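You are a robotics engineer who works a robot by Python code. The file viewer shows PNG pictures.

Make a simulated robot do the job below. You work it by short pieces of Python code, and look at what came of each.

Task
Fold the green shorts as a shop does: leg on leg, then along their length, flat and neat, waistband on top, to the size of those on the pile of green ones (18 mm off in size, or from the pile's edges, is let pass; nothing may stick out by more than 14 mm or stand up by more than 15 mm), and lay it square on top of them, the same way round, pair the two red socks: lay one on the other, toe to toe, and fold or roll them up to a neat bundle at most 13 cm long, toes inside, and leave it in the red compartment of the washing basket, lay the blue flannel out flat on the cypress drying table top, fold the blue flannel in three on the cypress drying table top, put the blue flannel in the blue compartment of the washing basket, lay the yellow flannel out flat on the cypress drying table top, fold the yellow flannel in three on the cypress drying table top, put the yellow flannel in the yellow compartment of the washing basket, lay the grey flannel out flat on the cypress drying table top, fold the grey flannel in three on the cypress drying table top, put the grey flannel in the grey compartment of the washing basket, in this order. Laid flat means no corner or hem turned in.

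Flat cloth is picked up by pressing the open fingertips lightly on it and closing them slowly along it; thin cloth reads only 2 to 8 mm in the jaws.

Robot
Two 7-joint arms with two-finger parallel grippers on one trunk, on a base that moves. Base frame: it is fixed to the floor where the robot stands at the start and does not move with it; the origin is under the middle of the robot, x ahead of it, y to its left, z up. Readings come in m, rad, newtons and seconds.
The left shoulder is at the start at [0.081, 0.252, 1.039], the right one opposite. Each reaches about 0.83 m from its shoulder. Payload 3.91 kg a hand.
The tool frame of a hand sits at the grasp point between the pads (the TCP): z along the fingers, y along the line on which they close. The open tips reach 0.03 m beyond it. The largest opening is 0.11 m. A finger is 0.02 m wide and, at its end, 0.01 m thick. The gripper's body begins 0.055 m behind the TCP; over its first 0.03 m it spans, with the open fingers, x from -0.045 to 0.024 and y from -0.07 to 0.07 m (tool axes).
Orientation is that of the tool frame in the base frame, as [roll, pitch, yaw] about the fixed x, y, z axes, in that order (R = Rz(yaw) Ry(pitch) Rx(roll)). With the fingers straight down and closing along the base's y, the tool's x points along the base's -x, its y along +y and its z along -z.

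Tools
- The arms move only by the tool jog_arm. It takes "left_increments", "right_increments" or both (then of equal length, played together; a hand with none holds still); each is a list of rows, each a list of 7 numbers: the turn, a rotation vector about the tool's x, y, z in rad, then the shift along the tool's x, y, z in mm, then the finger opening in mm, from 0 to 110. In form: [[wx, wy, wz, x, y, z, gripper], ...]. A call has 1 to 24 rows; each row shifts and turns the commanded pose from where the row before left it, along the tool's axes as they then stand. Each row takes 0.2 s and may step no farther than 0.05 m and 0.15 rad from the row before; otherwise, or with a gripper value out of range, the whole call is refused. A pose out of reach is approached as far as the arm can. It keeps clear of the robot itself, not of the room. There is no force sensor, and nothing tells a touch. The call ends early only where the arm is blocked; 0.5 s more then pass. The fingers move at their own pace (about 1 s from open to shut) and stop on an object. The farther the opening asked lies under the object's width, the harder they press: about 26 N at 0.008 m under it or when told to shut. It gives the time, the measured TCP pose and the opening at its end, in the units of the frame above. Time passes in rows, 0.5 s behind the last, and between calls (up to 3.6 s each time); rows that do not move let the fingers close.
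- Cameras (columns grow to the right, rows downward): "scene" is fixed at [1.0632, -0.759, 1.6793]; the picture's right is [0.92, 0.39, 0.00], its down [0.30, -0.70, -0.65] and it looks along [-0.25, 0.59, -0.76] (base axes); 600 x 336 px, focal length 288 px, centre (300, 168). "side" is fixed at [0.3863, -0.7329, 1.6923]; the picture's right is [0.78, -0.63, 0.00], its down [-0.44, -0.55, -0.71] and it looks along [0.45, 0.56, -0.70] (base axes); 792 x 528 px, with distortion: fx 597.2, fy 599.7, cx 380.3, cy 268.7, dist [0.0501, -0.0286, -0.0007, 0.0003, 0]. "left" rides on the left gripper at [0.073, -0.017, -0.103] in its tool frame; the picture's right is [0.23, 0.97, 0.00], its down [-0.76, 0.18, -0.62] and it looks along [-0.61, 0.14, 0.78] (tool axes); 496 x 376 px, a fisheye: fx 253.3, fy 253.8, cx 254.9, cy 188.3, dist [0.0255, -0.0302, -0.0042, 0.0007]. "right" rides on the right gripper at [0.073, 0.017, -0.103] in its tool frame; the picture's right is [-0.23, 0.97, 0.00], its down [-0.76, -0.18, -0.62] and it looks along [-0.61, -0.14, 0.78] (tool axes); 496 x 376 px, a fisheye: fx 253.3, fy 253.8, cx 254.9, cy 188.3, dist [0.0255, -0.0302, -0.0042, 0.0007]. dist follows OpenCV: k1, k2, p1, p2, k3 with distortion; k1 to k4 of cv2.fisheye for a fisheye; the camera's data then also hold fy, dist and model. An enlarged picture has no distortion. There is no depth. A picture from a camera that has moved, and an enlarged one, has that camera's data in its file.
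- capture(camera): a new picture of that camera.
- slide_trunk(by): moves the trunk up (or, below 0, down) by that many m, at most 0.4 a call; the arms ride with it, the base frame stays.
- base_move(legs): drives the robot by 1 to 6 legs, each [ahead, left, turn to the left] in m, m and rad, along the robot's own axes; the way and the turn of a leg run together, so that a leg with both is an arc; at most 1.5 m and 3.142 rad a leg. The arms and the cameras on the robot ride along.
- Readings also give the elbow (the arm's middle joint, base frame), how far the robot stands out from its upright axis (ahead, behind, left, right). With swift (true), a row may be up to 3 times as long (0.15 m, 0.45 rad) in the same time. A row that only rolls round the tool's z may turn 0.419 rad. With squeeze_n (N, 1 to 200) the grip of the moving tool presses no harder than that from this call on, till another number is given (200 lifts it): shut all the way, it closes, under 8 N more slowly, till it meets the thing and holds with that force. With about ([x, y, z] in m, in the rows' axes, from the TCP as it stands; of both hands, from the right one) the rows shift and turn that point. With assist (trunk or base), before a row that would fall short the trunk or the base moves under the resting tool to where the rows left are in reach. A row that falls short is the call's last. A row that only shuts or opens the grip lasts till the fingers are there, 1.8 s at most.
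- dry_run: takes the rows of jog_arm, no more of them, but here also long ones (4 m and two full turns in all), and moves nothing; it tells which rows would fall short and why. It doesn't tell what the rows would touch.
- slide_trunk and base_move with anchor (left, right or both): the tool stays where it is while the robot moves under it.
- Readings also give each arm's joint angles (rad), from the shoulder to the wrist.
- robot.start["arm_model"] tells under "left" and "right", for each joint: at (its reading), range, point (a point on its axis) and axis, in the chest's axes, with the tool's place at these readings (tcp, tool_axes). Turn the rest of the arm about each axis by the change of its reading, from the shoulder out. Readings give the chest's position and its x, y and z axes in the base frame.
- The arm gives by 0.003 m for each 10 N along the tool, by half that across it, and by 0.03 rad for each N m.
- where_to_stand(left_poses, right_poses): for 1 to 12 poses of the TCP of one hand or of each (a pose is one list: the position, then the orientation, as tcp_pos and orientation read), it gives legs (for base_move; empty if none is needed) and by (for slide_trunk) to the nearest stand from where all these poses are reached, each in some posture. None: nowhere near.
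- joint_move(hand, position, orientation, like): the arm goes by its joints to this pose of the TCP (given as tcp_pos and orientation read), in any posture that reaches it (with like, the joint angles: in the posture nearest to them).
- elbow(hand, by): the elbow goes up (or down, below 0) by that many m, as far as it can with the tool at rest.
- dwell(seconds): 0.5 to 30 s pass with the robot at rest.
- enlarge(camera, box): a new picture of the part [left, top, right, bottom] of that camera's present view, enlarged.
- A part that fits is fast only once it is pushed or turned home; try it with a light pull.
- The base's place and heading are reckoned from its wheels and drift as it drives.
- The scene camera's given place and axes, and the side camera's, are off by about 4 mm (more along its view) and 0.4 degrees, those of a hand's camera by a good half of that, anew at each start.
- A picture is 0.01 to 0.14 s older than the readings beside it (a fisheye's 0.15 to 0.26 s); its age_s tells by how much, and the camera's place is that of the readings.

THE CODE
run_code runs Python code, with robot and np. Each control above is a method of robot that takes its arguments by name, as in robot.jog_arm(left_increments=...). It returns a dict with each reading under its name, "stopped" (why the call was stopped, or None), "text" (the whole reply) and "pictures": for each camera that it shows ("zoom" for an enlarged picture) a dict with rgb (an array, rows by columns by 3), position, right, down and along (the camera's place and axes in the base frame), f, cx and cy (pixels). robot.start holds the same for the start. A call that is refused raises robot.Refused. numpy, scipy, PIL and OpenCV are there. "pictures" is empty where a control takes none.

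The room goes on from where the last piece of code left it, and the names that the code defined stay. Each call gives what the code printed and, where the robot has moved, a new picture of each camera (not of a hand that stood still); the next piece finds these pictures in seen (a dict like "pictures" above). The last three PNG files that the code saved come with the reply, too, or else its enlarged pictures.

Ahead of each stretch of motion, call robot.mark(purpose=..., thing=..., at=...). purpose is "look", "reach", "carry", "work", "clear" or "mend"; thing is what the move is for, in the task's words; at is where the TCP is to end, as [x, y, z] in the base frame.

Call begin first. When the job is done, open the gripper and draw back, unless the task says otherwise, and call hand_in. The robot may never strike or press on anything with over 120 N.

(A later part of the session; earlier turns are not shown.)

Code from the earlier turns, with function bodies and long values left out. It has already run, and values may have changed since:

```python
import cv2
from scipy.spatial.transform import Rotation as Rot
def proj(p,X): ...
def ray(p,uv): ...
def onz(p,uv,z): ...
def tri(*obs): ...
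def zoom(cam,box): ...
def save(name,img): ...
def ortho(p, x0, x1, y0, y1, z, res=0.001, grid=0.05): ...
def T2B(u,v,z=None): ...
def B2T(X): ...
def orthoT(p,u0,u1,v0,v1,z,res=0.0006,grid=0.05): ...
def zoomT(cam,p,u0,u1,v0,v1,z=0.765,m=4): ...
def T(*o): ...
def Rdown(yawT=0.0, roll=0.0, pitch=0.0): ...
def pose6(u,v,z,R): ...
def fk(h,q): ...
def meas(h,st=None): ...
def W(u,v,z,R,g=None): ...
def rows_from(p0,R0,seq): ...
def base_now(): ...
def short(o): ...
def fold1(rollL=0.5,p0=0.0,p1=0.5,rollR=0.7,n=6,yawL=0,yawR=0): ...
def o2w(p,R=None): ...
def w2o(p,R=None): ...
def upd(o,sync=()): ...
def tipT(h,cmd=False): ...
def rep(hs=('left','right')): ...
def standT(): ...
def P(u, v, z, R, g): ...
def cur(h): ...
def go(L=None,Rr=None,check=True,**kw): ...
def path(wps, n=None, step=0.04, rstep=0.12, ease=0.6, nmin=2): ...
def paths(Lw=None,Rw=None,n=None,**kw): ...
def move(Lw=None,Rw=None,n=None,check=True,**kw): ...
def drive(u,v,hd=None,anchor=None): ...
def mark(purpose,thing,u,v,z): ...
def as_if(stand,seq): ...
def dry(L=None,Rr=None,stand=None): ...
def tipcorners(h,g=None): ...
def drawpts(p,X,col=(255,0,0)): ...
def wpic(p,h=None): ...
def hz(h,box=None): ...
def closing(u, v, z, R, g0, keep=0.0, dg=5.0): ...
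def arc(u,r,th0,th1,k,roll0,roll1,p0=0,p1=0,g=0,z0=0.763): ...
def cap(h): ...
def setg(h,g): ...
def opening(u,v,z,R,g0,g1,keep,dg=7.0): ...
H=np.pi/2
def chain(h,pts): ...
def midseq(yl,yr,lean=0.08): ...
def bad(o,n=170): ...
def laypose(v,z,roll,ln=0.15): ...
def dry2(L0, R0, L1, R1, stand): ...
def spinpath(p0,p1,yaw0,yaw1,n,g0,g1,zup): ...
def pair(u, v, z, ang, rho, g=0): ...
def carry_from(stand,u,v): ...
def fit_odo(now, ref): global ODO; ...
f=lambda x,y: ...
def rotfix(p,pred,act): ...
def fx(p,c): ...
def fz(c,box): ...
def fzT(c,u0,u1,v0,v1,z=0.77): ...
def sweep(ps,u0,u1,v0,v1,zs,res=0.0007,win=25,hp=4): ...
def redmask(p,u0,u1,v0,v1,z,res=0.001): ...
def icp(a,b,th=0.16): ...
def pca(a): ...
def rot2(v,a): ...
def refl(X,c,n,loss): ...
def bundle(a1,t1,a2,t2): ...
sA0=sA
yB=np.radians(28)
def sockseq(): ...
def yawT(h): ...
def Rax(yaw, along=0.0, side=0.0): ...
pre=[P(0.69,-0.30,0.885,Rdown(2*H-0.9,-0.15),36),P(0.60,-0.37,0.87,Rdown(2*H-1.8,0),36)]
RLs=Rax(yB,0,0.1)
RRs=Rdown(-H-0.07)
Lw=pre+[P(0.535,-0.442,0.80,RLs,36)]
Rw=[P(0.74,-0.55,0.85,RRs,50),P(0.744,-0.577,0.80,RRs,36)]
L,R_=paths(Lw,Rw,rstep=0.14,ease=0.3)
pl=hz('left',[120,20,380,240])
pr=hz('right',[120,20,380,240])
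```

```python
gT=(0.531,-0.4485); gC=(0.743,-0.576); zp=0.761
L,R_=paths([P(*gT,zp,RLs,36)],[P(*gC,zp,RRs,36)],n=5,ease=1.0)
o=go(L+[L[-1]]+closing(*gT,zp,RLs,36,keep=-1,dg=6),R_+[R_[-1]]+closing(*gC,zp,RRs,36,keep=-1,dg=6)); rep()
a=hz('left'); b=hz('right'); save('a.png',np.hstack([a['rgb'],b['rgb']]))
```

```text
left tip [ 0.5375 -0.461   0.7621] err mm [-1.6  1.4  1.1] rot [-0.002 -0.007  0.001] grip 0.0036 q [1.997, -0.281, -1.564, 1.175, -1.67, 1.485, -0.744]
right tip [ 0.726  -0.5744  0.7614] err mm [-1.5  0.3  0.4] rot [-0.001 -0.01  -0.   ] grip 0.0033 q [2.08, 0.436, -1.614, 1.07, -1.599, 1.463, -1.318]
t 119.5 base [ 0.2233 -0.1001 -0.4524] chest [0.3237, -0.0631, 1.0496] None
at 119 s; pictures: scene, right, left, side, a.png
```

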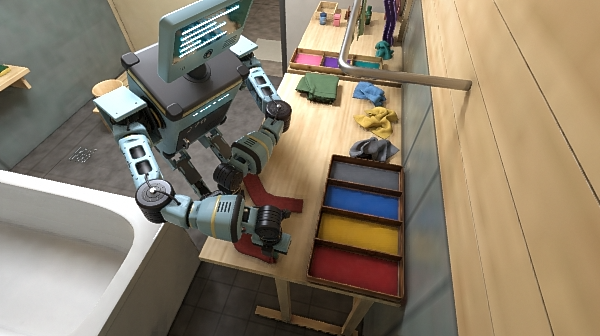

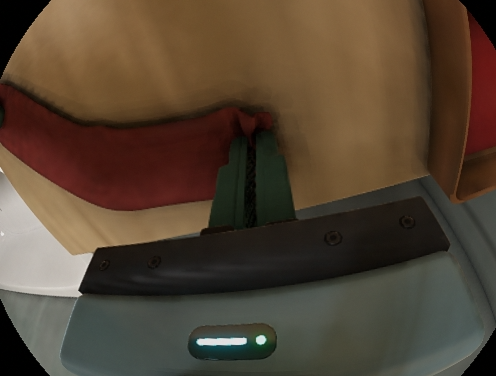

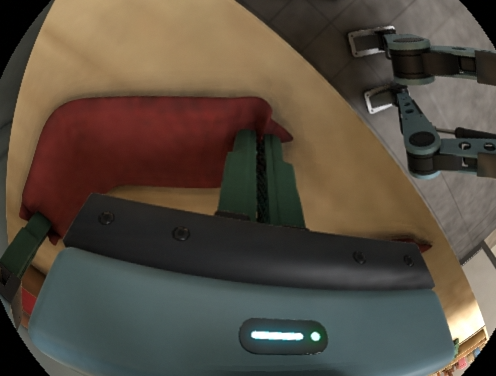

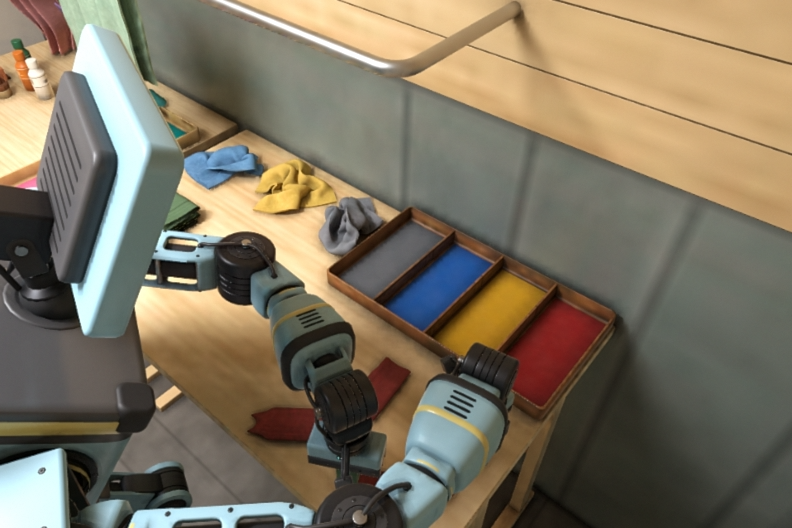

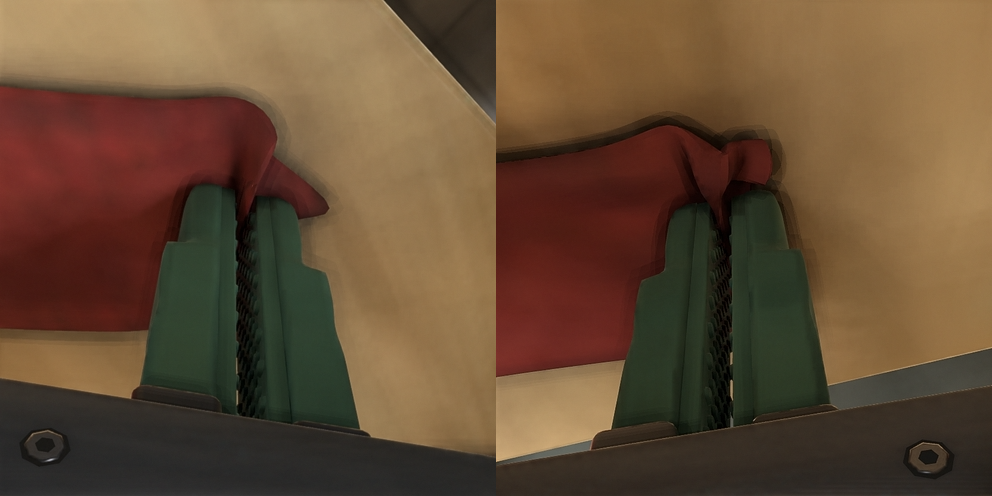

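```python
mark('carry','red socks',0.741,-0.370,0.80)
def sockpose(f,z,off=(0,0)):
    th=0.158*f; cB=np.array([0.6279,-0.5361]); cA=np.array([0.6373,-0.3473]); c=cB+(cA-cB)*f+np.array(off)
    l=c+rot2(np.array([0.543,-0.4595])-cB,th)-np.array([0.004,0.003]); r=c+rot2(np.array([0.727,-0.575])-cB,th)
    return P(*l,z,Rax(yB+th,0,0.1*(1-f)),0),P(*r,z,Rdown(-H-0.07+th),0)
wp=[sockpose(0.08,0.80),sockpose(0.35,0.828,(-0.005,0)),sockpose(0.68,0.826,(-0.018,0)),sockpose(0.88,0.795,(-0.011,0)),sockpose(1,0.770)]
L,R_=paths([w[0] for w in wp],[w[1] for w in wp],n=14)
o=go(L,R_); rep()
pl=cap('left'); pr=cap('right')
save('c.png',np.hstack([orthoT(pl,0.47,0.82,-0.46,-0.2,0.768,res=0.0005),orthoT(pr,0.47,0.82,-0.46,-0.2,0.768,res=0.0005)]))
save('a.png',zoom('scene',[230,160,320,225])['rgb'])
a=hz('left',[100,40,380,260]); b=hz('right',[60,40,340,260]); save('b.png',np.hstack([a['rgb'],b['rgb']]))
```

```text
left tip [ 0.5382 -0.2869  0.7692] err mm [ 0.5  1.3 -0.8] rot [-0.002  0.001  0.001] grip 0.0033 q [2.018, 0.154, -1.602, 1.97, -1.717, 1.574, -0.222]
right tip [ 0.7385 -0.3693  0.7692] err mm [-2.9  0.2 -0.8] rot [ 0.001 -0.    -0.002] grip 0.0034 q [2.096, 0.162, -1.634, 1.251, -1.606, 1.482, -1.016]
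t 122.7 base [ 0.2233 -0.1001 -0.4524] chest [0.3242, -0.0633, 1.0497] None
at 123 s; pictures: scene, right, left, side, c.png, a.png, b.png
```

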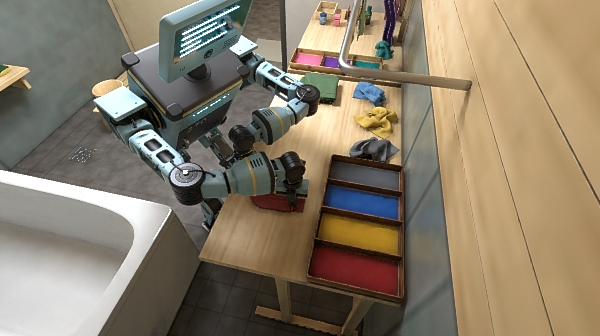

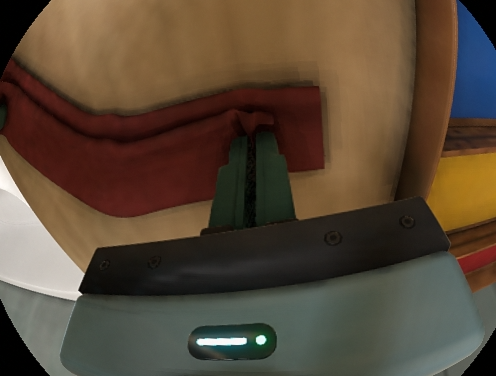

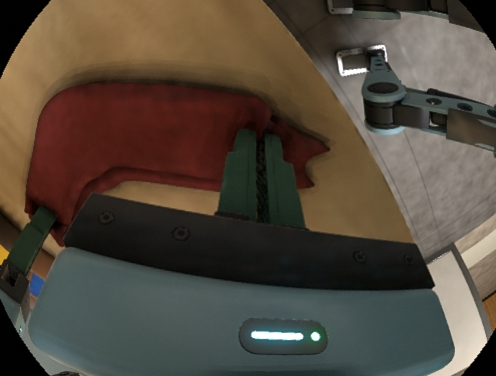

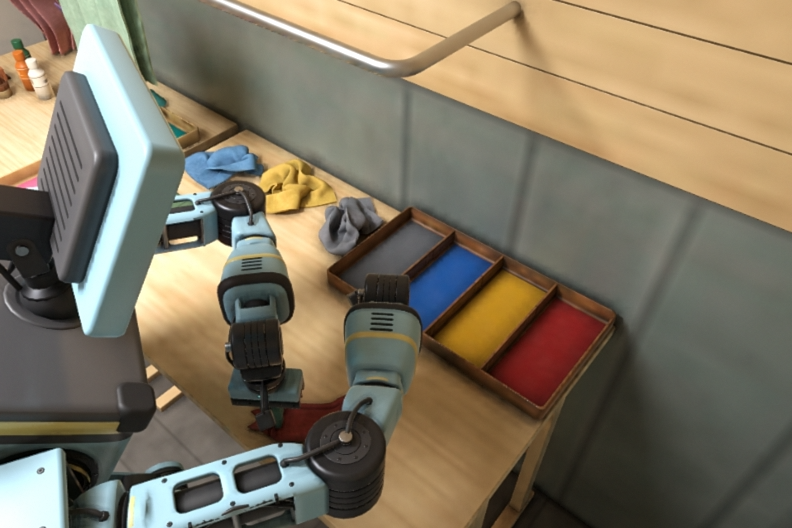

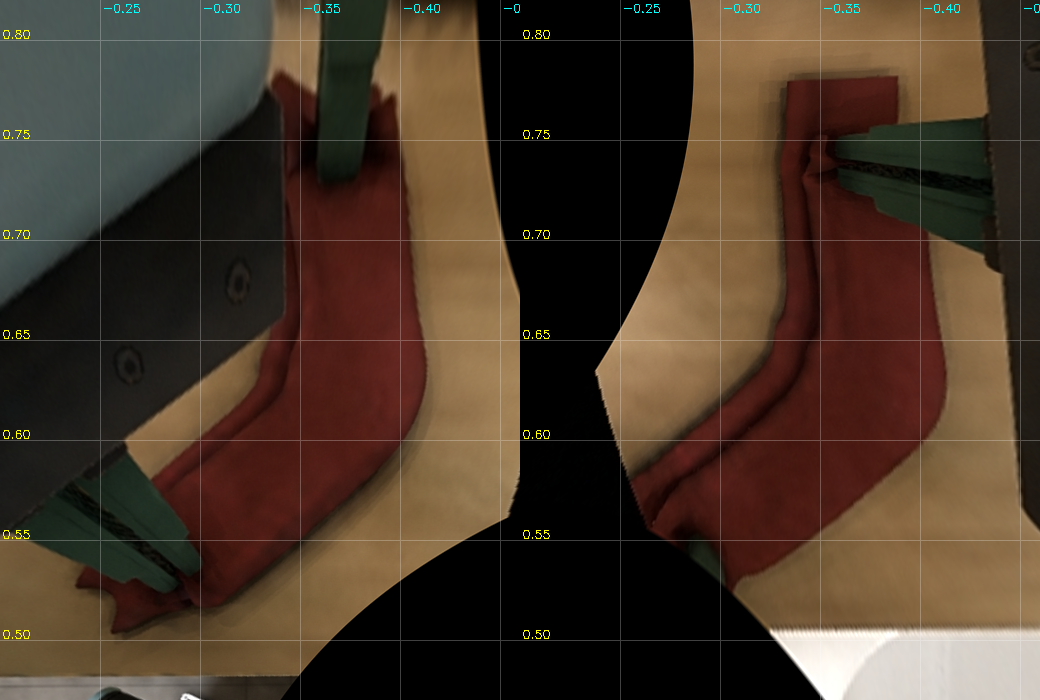

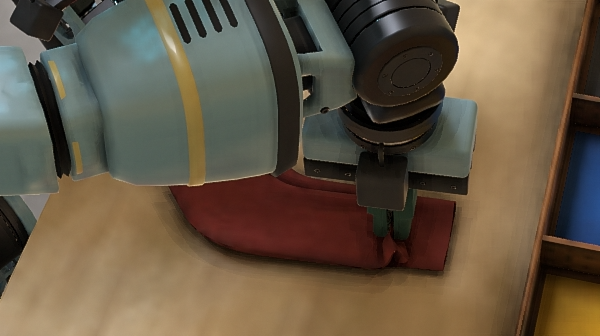

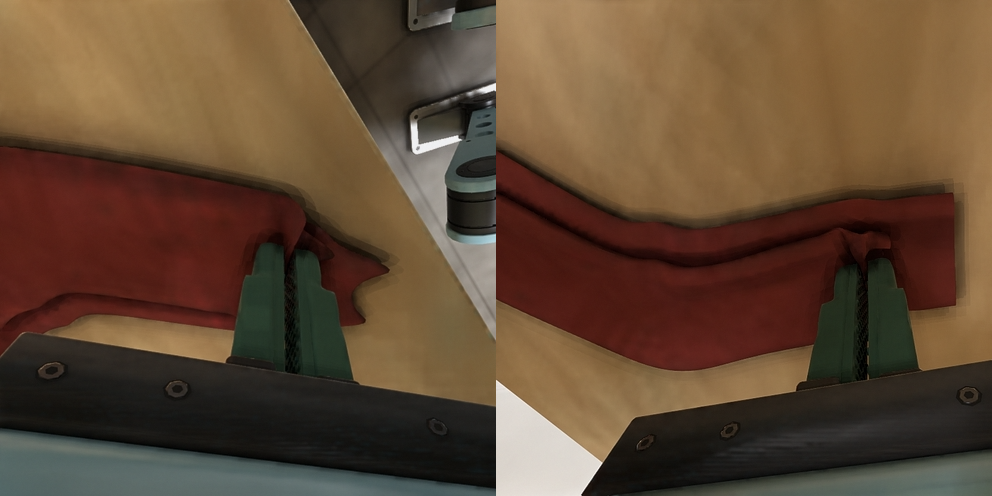

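```python
RLa=Rax(yB+0.158); RRa=Rdown(-H-0.07+0.158)
tL=np.array([0.5415,-0.285]); tR=np.array([0.7425,-0.3625])
L,R_=paths([P(*tL,0.768,RLa,0),P(*tL,0.7645,RLa,0)],[P(*tR,0.768,RRa,0),P(*tR,0.7645,RRa,0)],n=4)
L+=opening(*tL,0.7645,RLa,4,38,-1,dg=7); R_+=opening(*tR,0.7645,RRa,4,38,-1,dg=7)
o=go(L,R_); rep()
pl=cap('left'); pr=cap('right')
save('c.png',np.hstack([orthoT(pl,0.47,0.82,-0.46,-0.2,0.768,res=0.0005),orthoT(pr,0.47,0.82,-0.46,-0.2,0.768,res=0.0005)]))
save('a.png',zoom('scene',[230,160,320,225])['rgb'])
a=hz('left'); b=hz('right'); save('b.png',np.hstack([a['rgb'],b['rgb']]))
```

```text
left tip [ 0.5299 -0.271   0.765 ] err mm [-1.5  0.2  0.5] rot [-0.003 -0.001  0.001] grip 0.0379 q [2.007, 0.183, -1.613, 2.042, -1.735, 1.574, -0.178]
right tip [ 0.7575 -0.3606  0.765 ] err mm [-1.9  0.1  0.5] rot [-0.001  0.001 -0.004] grip 0.038 q [2.086, 0.087, -1.632, 1.127, -1.604, 1.48, -1.065]
t 125.0 base [ 0.2233 -0.1001 -0.4524] chest [0.324, -0.0635, 1.0497] None
at 125 s; pictures: scene, right, left, side, c.png, a.png, b.png
```

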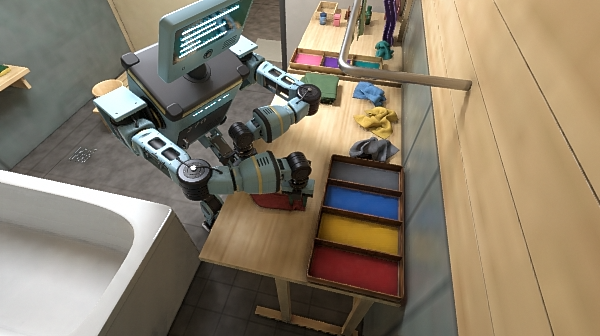

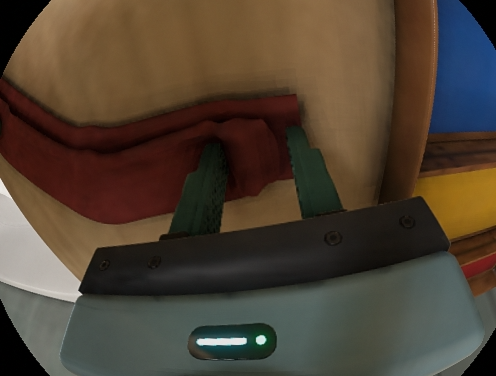

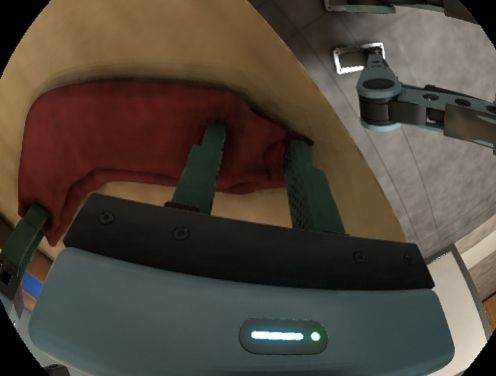

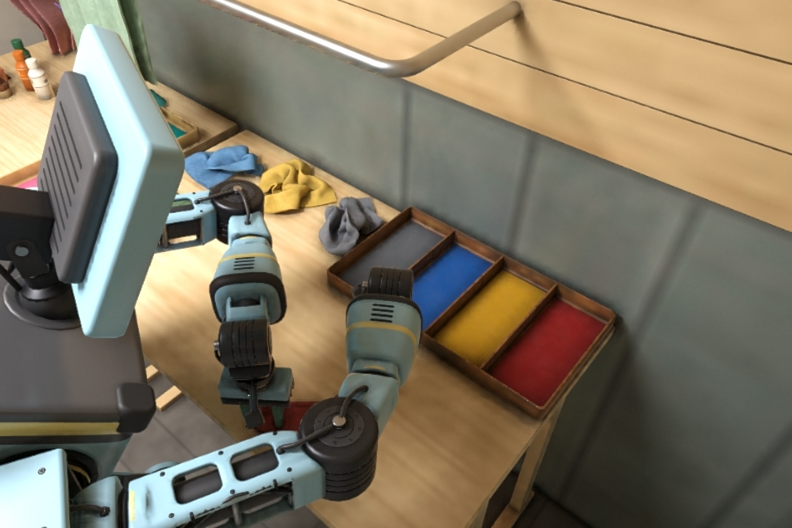

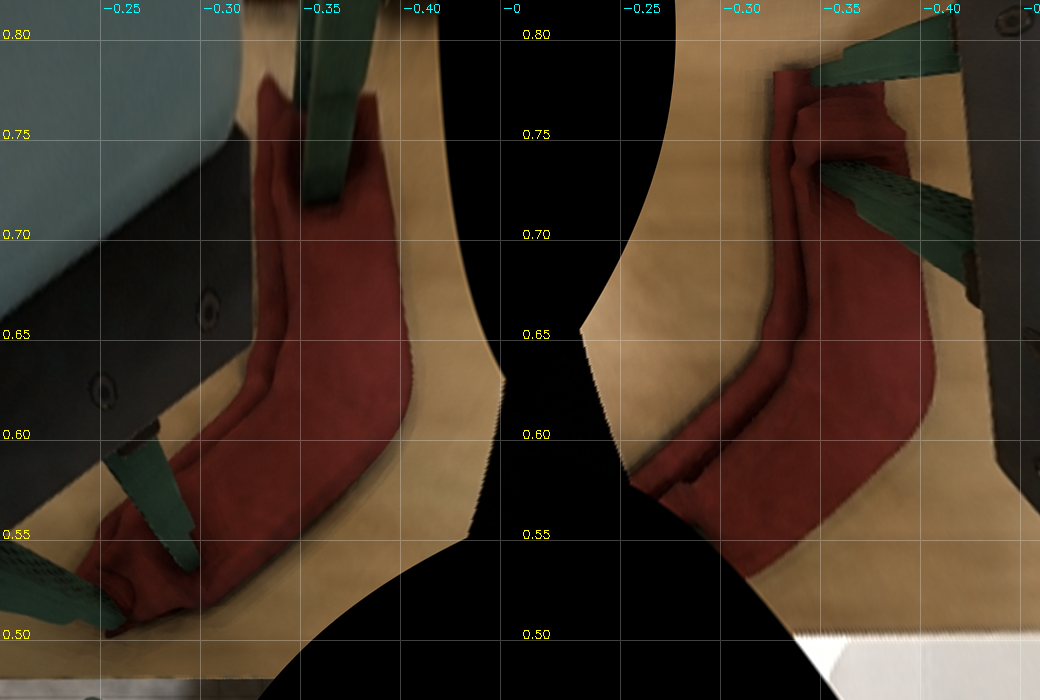

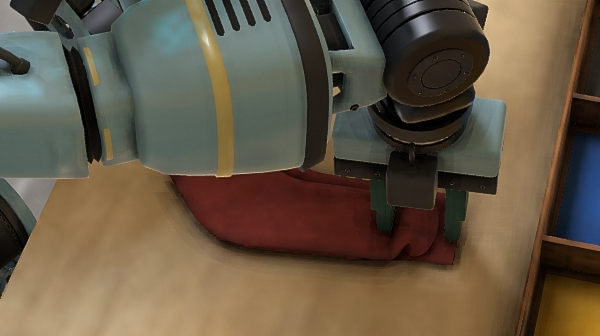

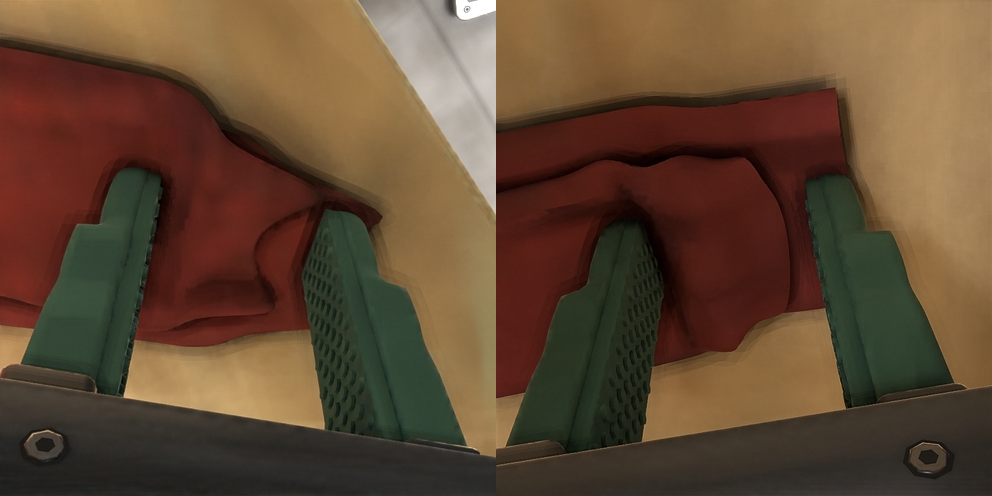

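```python
pairm=np.vstack([sA0[::9]+np.array([0.003,0.012]),sA0[::9]+np.array([0.0,0.004])])
heel=np.array([0.618,-0.366]); toe=np.array([0.517,-0.243]); cuff=np.array([0.784,-0.356])
df=(toe-heel)/np.linalg.norm(toe-heel); dl=(cuff-heel)/np.linalg.norm(cuff-heel)
sA=pairm; res=[]
for a1 in np.arange(0.036,0.056,0.004):
  for a2 in np.arange(0.058,0.076,0.004):
    for t1 in (0.1,0.15,0.2,0.25,0.3):
      for t2 in (-0.05,-0.1,-0.15,-0.2,-0.25):
        Z,m1,m2,sz,fl=bundle(a1,t1,a2,t2)
        Y,_=refl(sA,fl[0],fl[1],0); over=((Y[m1]-fl[2])@fl[3]).max()
        D=cv2.convexHull((Z*1000).astype(np.float32))[:,0]; dia=np.linalg.norm(D[:,None]-D[None],axis=2).max()
        res.append((round(sz[1]),round(sz[0]),round(float(dia)),round(over*1000),round(float(a1),3),t1,round(float(a2),3),t2))
ims=[]
for lim in (8,16,24):
    rr=sorted([r_ for r_ in res if r_[3]<=lim],key=lambda r_:r_[0]+0.7*r_[1]+0.5*r_[2])[:3]
    for r_ in rr: print(r_)
    Z,m1,m2,sz,fl=bundle(*rr[0][4:])
    im=np.zeros((340,300,3),np.uint8)
    for msk,ch in((~m1&~m2,0),(m1,1),(m2,2)):
        q=Z[msk]; r_=((0.71-q[:,0])*2000).astype(int); c_=((-0.28-q[:,1])*2000).astype(int); lay=np.zeros((340,300),np.uint8)
        for y_,x_ in zip(r_,c_): cv2.circle(lay,(int(x_),int(y_)),4,200,-1)
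        im[...,ch]=lay
    ims.append(im)
save('a.png',np.hstack(ims))
```

```text
(125, 91, 126, 8, 0.044, 0.1, 0.066, -0.05)
(125, 92, 125, 8, 0.048, 0.15, 0.066, -0.1)
(124, 91, 129, 8, 0.048, 0.1, 0.062, -0.1)
(116, 99, 126, 16, 0.044, 0.3, 0.07, -0.2)
(119, 95, 126, 16, 0.044, 0.25, 0.07, -0.2)
(121, 94, 124, 16, 0.044, 0.25, 0.07, -0.15)
(119, 92, 120, 23, 0.04, 0.25, 0.07, -0.05)
(118, 92, 122, 23, 0.04, 0.25, 0.07, -0.1)
(114, 95, 126, 23, 0.04, 0.25, 0.07, -0.2)
at 125 s; pictures: a.png
```

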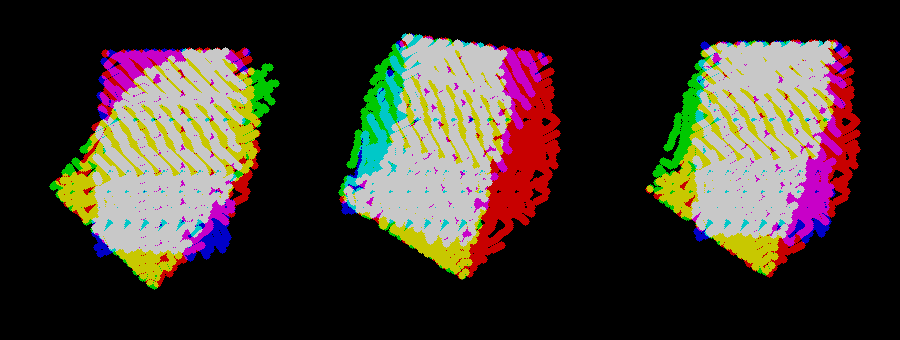

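```python
mark('reach','red socks',0.5415,-0.285,0.791)
c0=tipT('left',1)[:2]
L=[P(*c0,0.7605,RLa,38)]*2+closing(*c0,0.7605,RLa,38,keep=-1,dg=6)
cr=tipT('right',1)
R_=path([cur('right'),P(cr[0],cr[1]-0.005,0.80,RRa,38),P(0.75,-0.47,0.84,RRa,40),P(0.74,-0.59,0.85,RRa,40)],n=len(L))
o=go(L,R_); rep()
a=hz('left'); save('b.png',a['rgb'])
g=tipT('left',1)[:2]; c1=heel+0.040*df; n1=rot2(df,0.25); r1=(g-c1)@n1; print(g,r1,g-2*r1*n1)
def foldpath(g,n,r,yaw0,yaw1,lean,zend,k=6,hs=0.92,z0=0.763):
    out=[]
    for f in np.linspace(0,1,k+1)[1:]:
        th=np.pi*f; p=g-n*r*(1-np.cos(th)); z=z0+hs*r*np.sin(th)+(zend-z0)*f**2
        out.append(P(*p,z,Rax(yaw0+(yaw1-yaw0)*f,lean*f),0))
    return out
for ln_ in (-0.7,-0.6,-0.5,-0.4):
    Lw=foldpath(g,n1,r1,yB+0.158,yB+0.158+0.5,ln_,0.783)
    print(ln_,bad(dry(Lw,None),120))
```

```text
left tip [ 0.5389 -0.2841  0.764 ] err mm [-2.8  0.3  3.5] rot [ 0.003 -0.001 -0.002] grip 0.0064 q [2.007, 0.164, -1.611, 1.976, -1.731, 1.573, -0.229]
right tip [ 0.7369 -0.5909  0.8485] err mm [-2.9 -1.7 -1.5] rot [ 0.005 -0.002 -0.003] grip 0.0398 q [2.199, 0.396, -1.557, 0.944, -1.552, 1.614, -1.56]
t 127.6 base [ 0.2233 -0.1001 -0.4524] chest [0.3238, -0.0633, 1.0497] None
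[ 0.5415 -0.285 ] 0.07084496192435101 [ 0.6557 -0.3689]
-0.7 {'left ': "row 6 (row 6: the arm would meet the robot's body; short by 0.009 m and 0.035 rad; the last pose is in reach with the tr"}
-0.6 {}
-0.5 {}
-0.4 {}
at 128 s; pictures: scene, right, left, side, b.png
```

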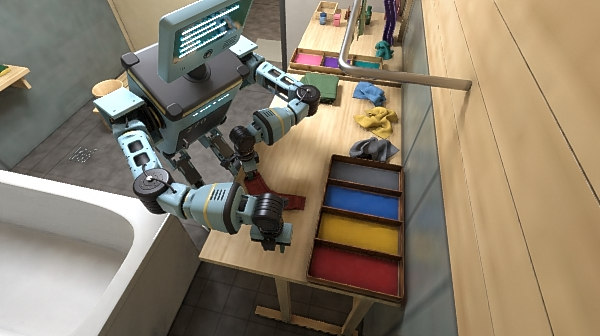

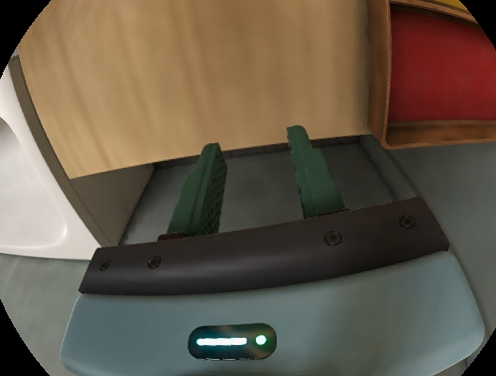

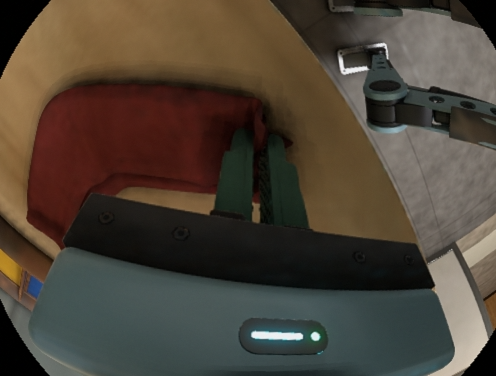

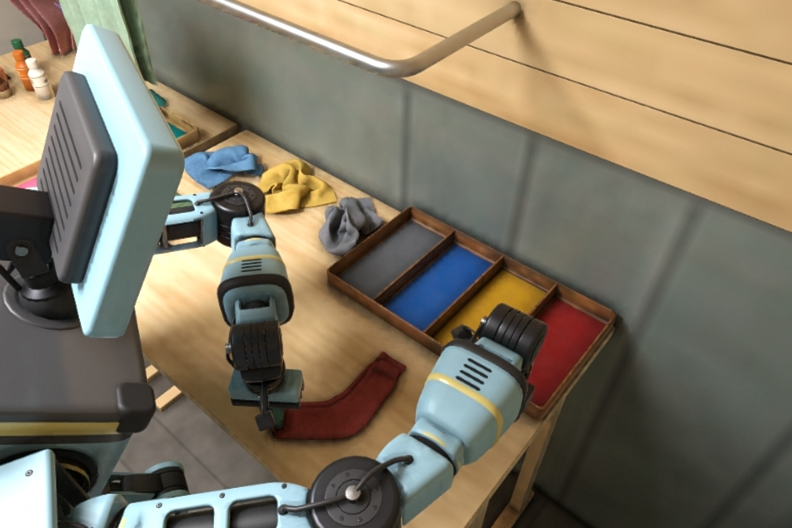

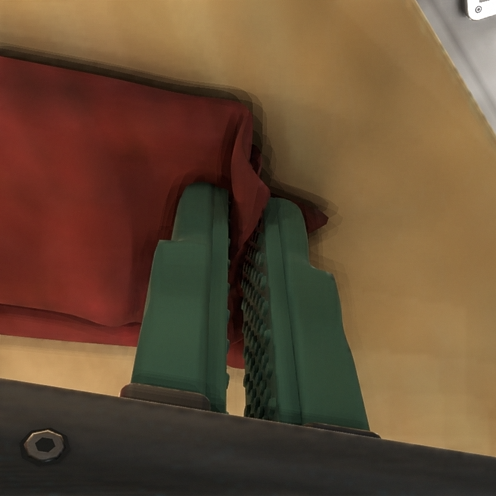

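```python
mark('work','red socks',0.652,-0.366,0.81)
Lw=foldpath(g,n1,0.0685,yB+0.158,yB+0.158+0.5,-0.55,0.782)
o=move(Lw,[P(0.735,-0.62,0.85,RRa,40)],n=13); rep()
pl=cap('left')
save('c.png',np.hstack([orthoT(pl,0.52,0.82,-0.46,-0.24,0.77,res=0.0005),orthoT(fzT('side',0.52,0.82,-0.46,-0.24),0.52,0.82,-0.46,-0.24,0.77,res=0.0005)]))
save('b.png',hz('left',[120,40,380,260])['rgb'])
```

```text
left tip [ 0.6508 -0.3642  0.7826] err mm [-1.5  1.7  0.6] rot [-0.005 -0.003  0.002] grip 0.0063 q [1.988, -0.14, -1.475, 0.775, -1.319, 1.847, -0.574]
right tip [ 0.7314 -0.62    0.85  ] err mm [-3.6 -0.9  0. ] rot [ 0.003 -0.003 -0.003] grip 0.0398 q [2.201, 0.412, -1.557, 0.88, -1.557, 1.618, -1.642]
t 130.7 base [ 0.2233 -0.1001 -0.4524] chest [0.3242, -0.0634, 1.0497] None
at 131 s; pictures: scene, right, left, side, c.png, b.png
```

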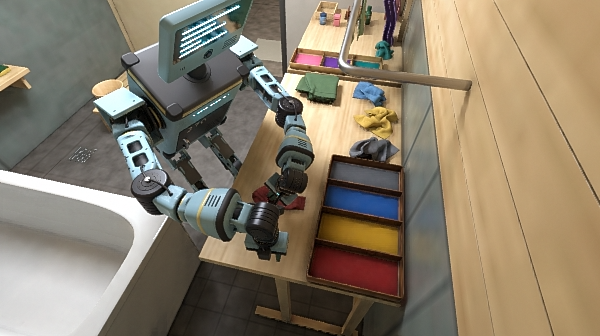

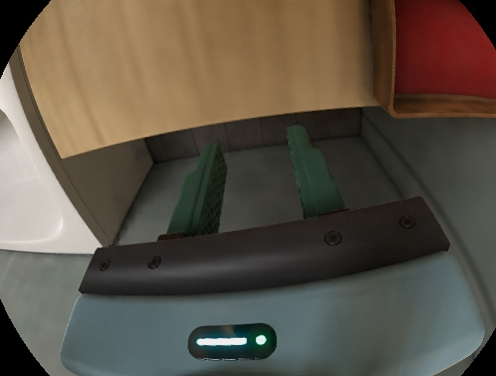

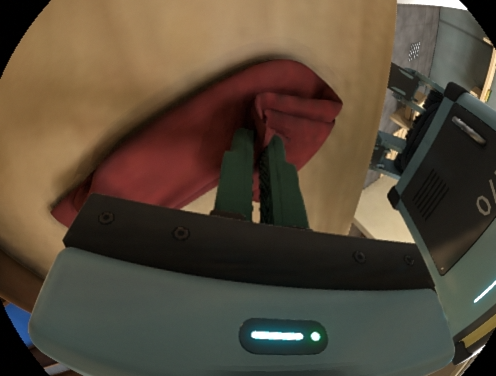

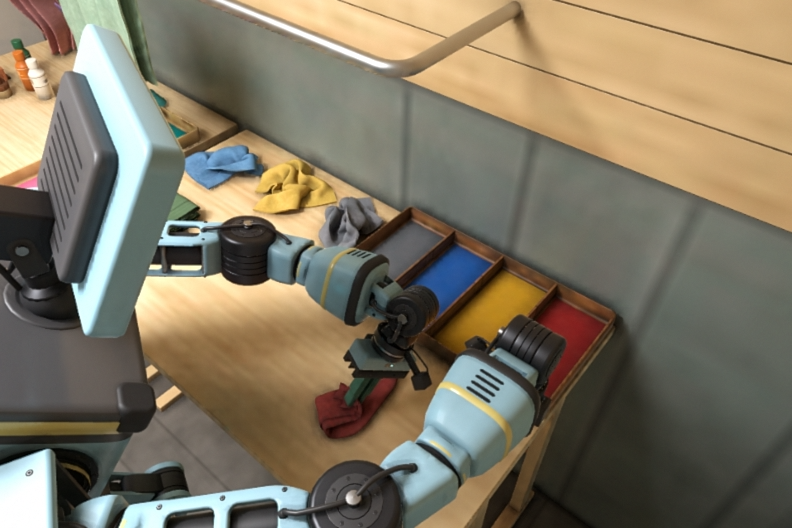

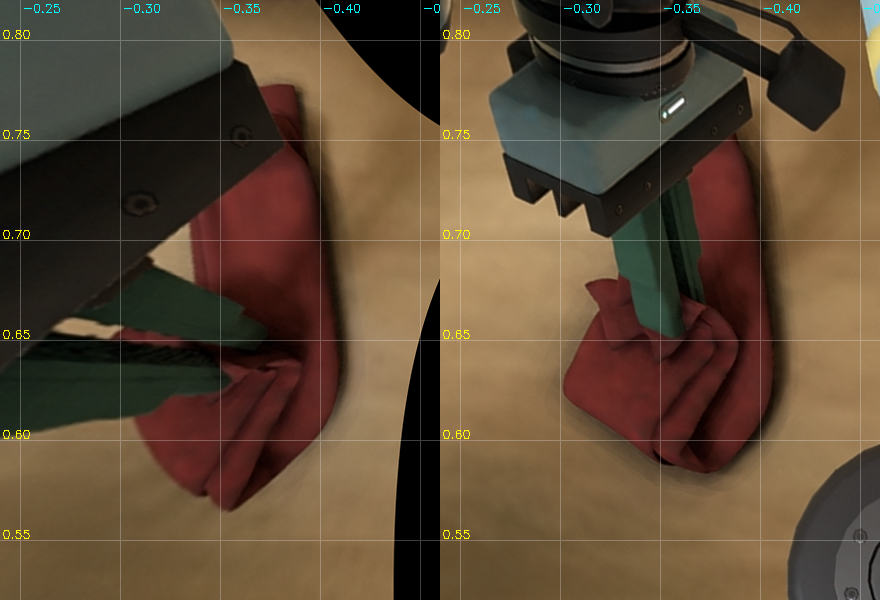

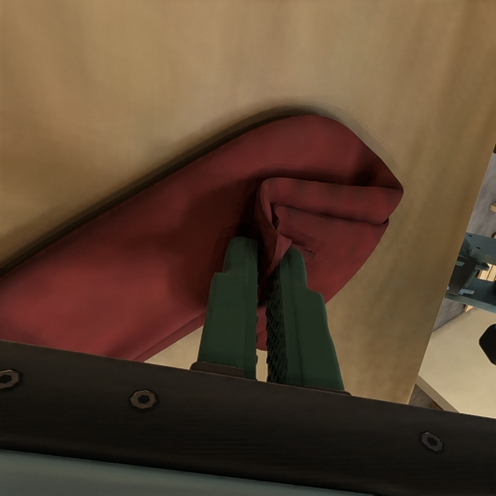

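```python
mark('clear','red socks',0.62,-0.14,0.90)
yE=yB+0.158+0.5; e=tipT('left',1)
L=[P(e[0]+0.003,e[1]-0.002,0.780,Rax(yE,-0.55),g_) for g_ in (13,22)]
L+=path([L[-1],P(e[0]+0.02,e[1]-0.007,0.797,Rax(yE,-0.42),26),P(e[0]+0.025,e[1]+0.01,0.84,Rax(yE-0.1,-0.2),30),P(0.66,-0.24,0.875,Rax(yE-0.45,0),36),P(0.63,-0.12,0.88,Rax(0.35,0),40)])
n=len(L); print(n)
RRc=Rdown(-H+0.06)
R_=[cur('right')]*7+path([cur('right'),P(0.755,-0.45,0.845,RRc,42),P(0.762,-0.36,0.815,RRc,42)],n=max(8,n-6))
o=go(L,R_); rep()
pr=cap('right')
save('c.png',np.hstack([orthoT(pr,0.52,0.82,-0.46,-0.24,0.77,res=0.0005),orthoT(fzT('side',0.52,0.82,-0.46,-0.24),0.52,0.82,-0.46,-0.24,0.77,res=0.0005),orthoT(fzT('scene',0.52,0.82,-0.46,-0.24),0.52,0.82,-0.46,-0.24,0.77,res=0.0005)]))
save('b.png',np.hstack([hz('right',[20,20,330,240])['rgb'],hz('left',[0,60,200,260])['rgb']]))
```

```text
14
left tip [ 0.6276 -0.1171  0.8811] err mm [-3.1  2.3  1.1] rot [-0.001 -0.004  0.004] grip 0.0397 q [2.168, 0.77, -1.36, 2.325, -1.419, 1.723, -0.768]
right tip [ 0.7595 -0.3599  0.8139] err mm [-2.6 -0.5 -1.1] rot [ 0.001 -0.004  0.001] grip 0.0417 q [2.159, 0.091, -1.597, 1.14, -1.562, 1.546, -1.038]
t 134.2 base [ 0.2233 -0.1002 -0.4524] chest [0.3242, -0.0635, 1.0499] None
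at 134 s; pictures: scene, right, left, side, c.png, b.png
```

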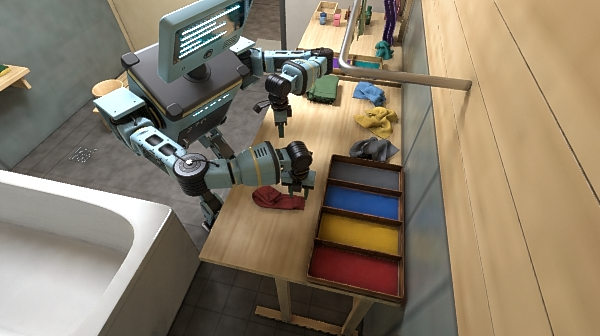

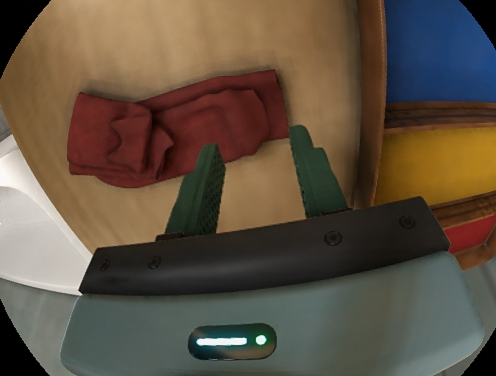

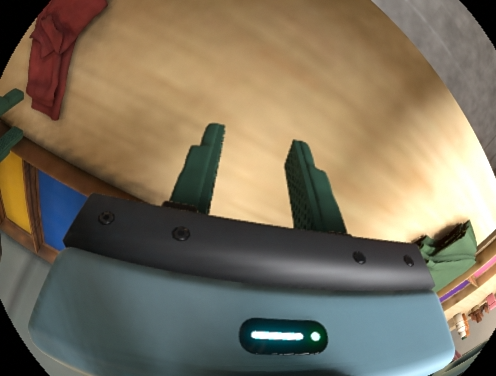

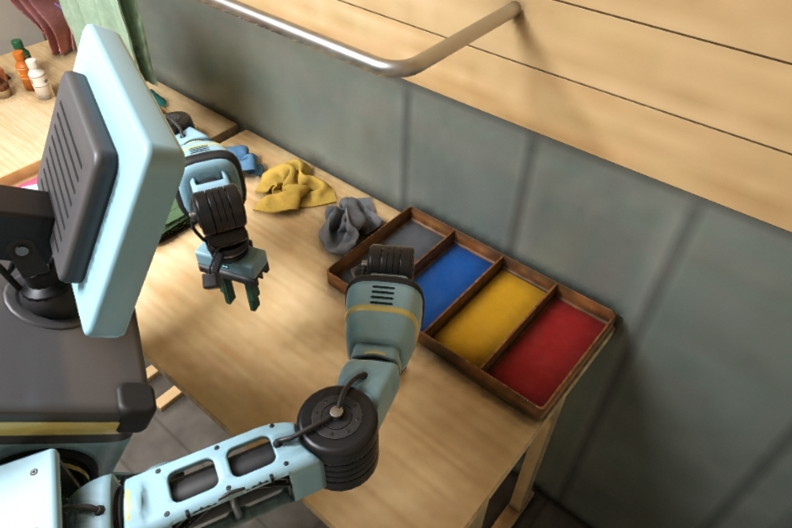

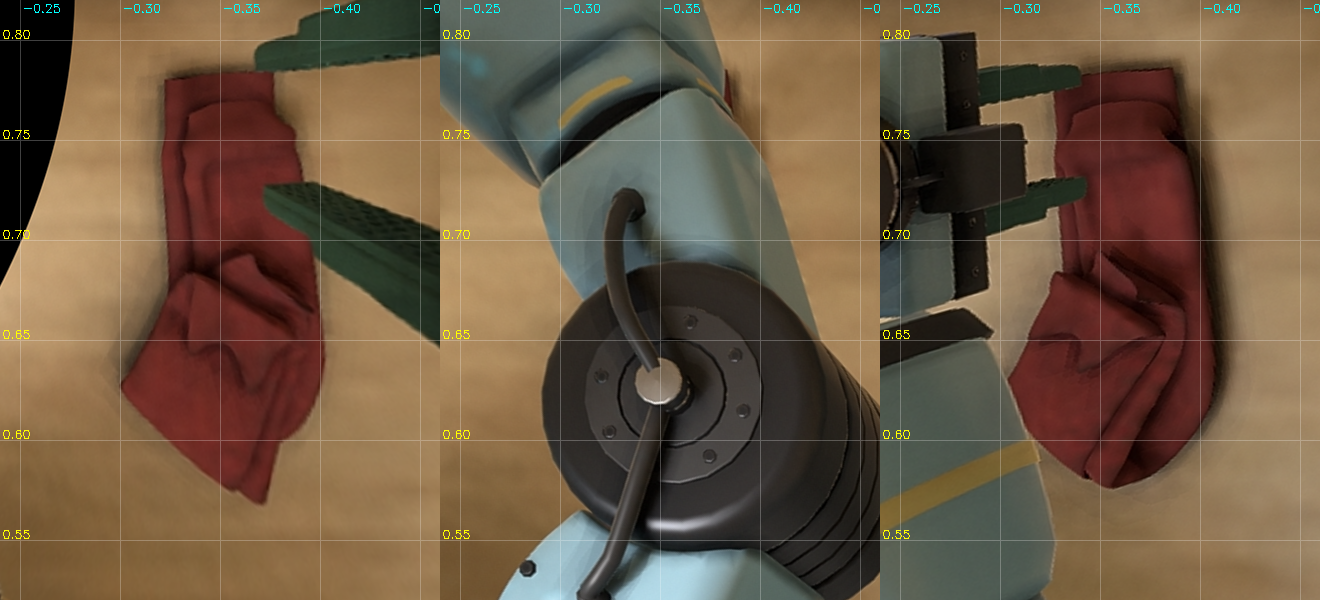

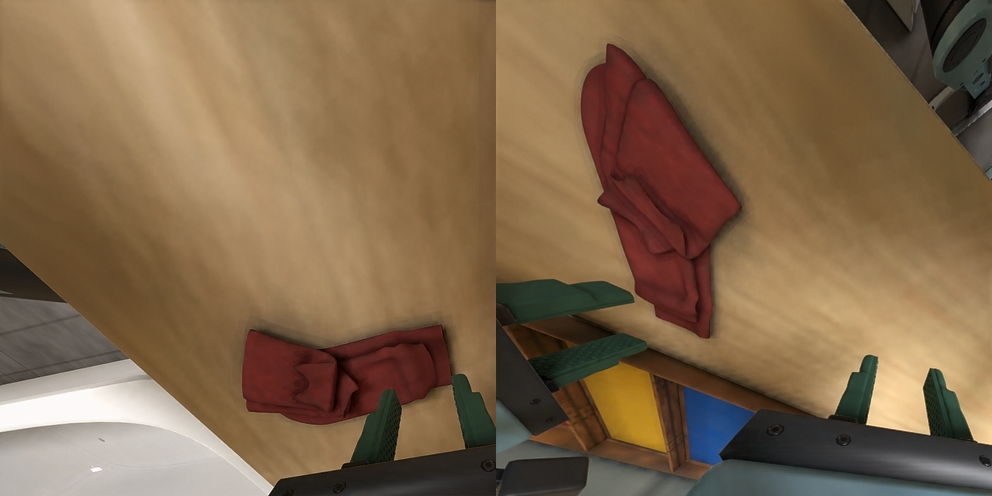

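```python
mark('reach','red socks',0.614,-0.341,0.80)
yW=np.radians(-130); RW=Rax(yW,-0.15)
Rw=[P(0.69,-0.35,0.825,Rax(np.radians(-110),-0.07),38),P(0.614,-0.341,0.812,RW,36)]
o=move(None,Rw); rep(('right',))
pr=hz('right',[110,20,370,240]); pl=hz('left',[0,0,150,150]); ps_=fzT('scene',0.54,0.8,-0.44,-0.27)
save('c.png',np.hstack([orthoT(p,0.54,0.8,-0.44,-0.27,0.775,res=0.0004,grid=0.02) for p in(pr,pl,ps_)]))
save('b.png',np.hstack([pr['rgb'],pl['rgb']]))
```

```text
right tip [ 0.6131 -0.3419  0.8124] err mm [-0.8 -1.1  0.3] rot [ 0.002 -0.006 -0.   ] grip 0.0371 q [2.204, 0.384, -1.646, 1.984, -1.705, 1.538, 0.279]
t 136.2 base [ 0.2233 -0.1001 -0.4524] chest [0.3247, -0.0621, 1.0485] None
at 136 s; pictures: scene, right, side, c.png, b.png
```

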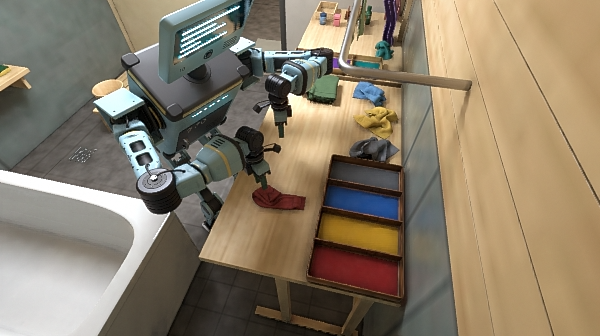

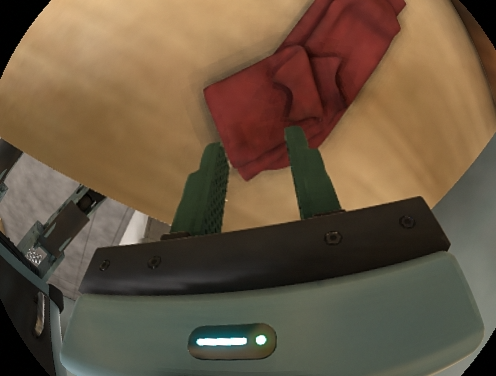

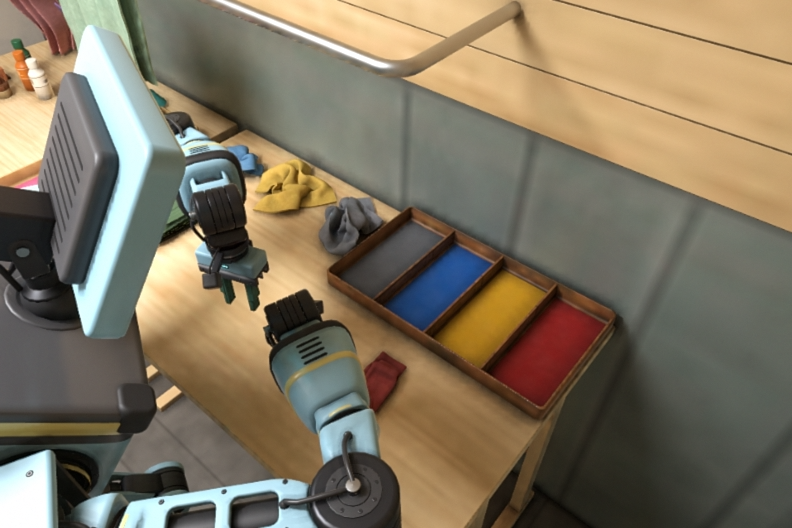

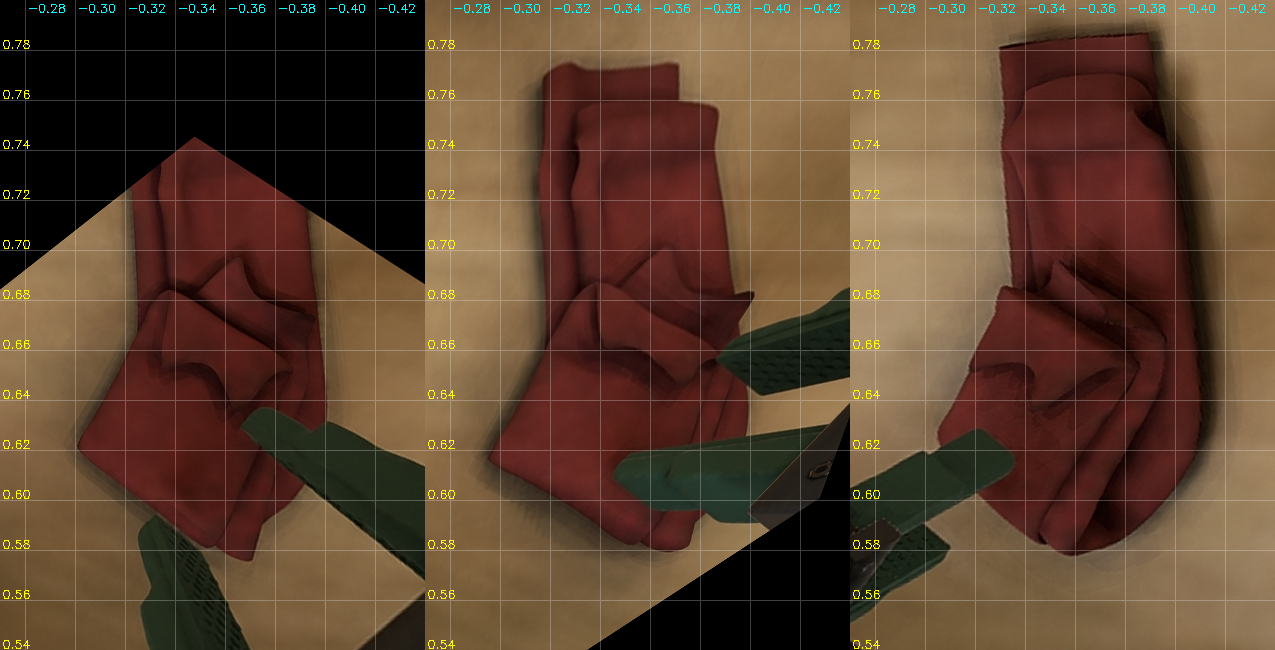

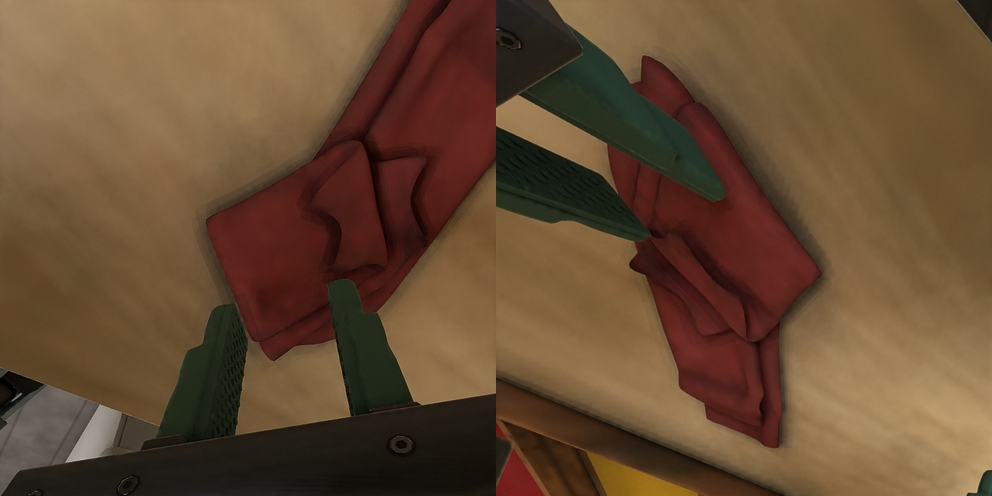

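```python
gW=(0.612,-0.3435); zw=0.763
R_=path([cur('right'),P(*gW,zw,RW,38)],n=5,ease=1.0)
o=go(None,R_+[R_[-1]]+closing(*gW,zw,RW,38,keep=1,dg=6)); rep(('right',))
save('b.png',np.hstack([hz('right')['rgb'],hz('left',[0,0,150,150])['rgb']]))
gg=tipT('right',1); print(gg)
```

```text
right tip [ 0.6237 -0.3523  0.7665] err mm [-1.6  1.7  1. ] rot [ 0.001 -0.001 -0.   ] grip 0.0077 q [2.126, 0.384, -1.702, 1.925, -1.798, 1.482, 0.237]
t 144.3 base [ 0.2233 -0.1001 -0.4524] chest [0.3244, -0.0619, 1.0485] None
[ 0.6249 -0.3543  0.7655]
at 144 s; pictures: scene, right, side, b.png
```

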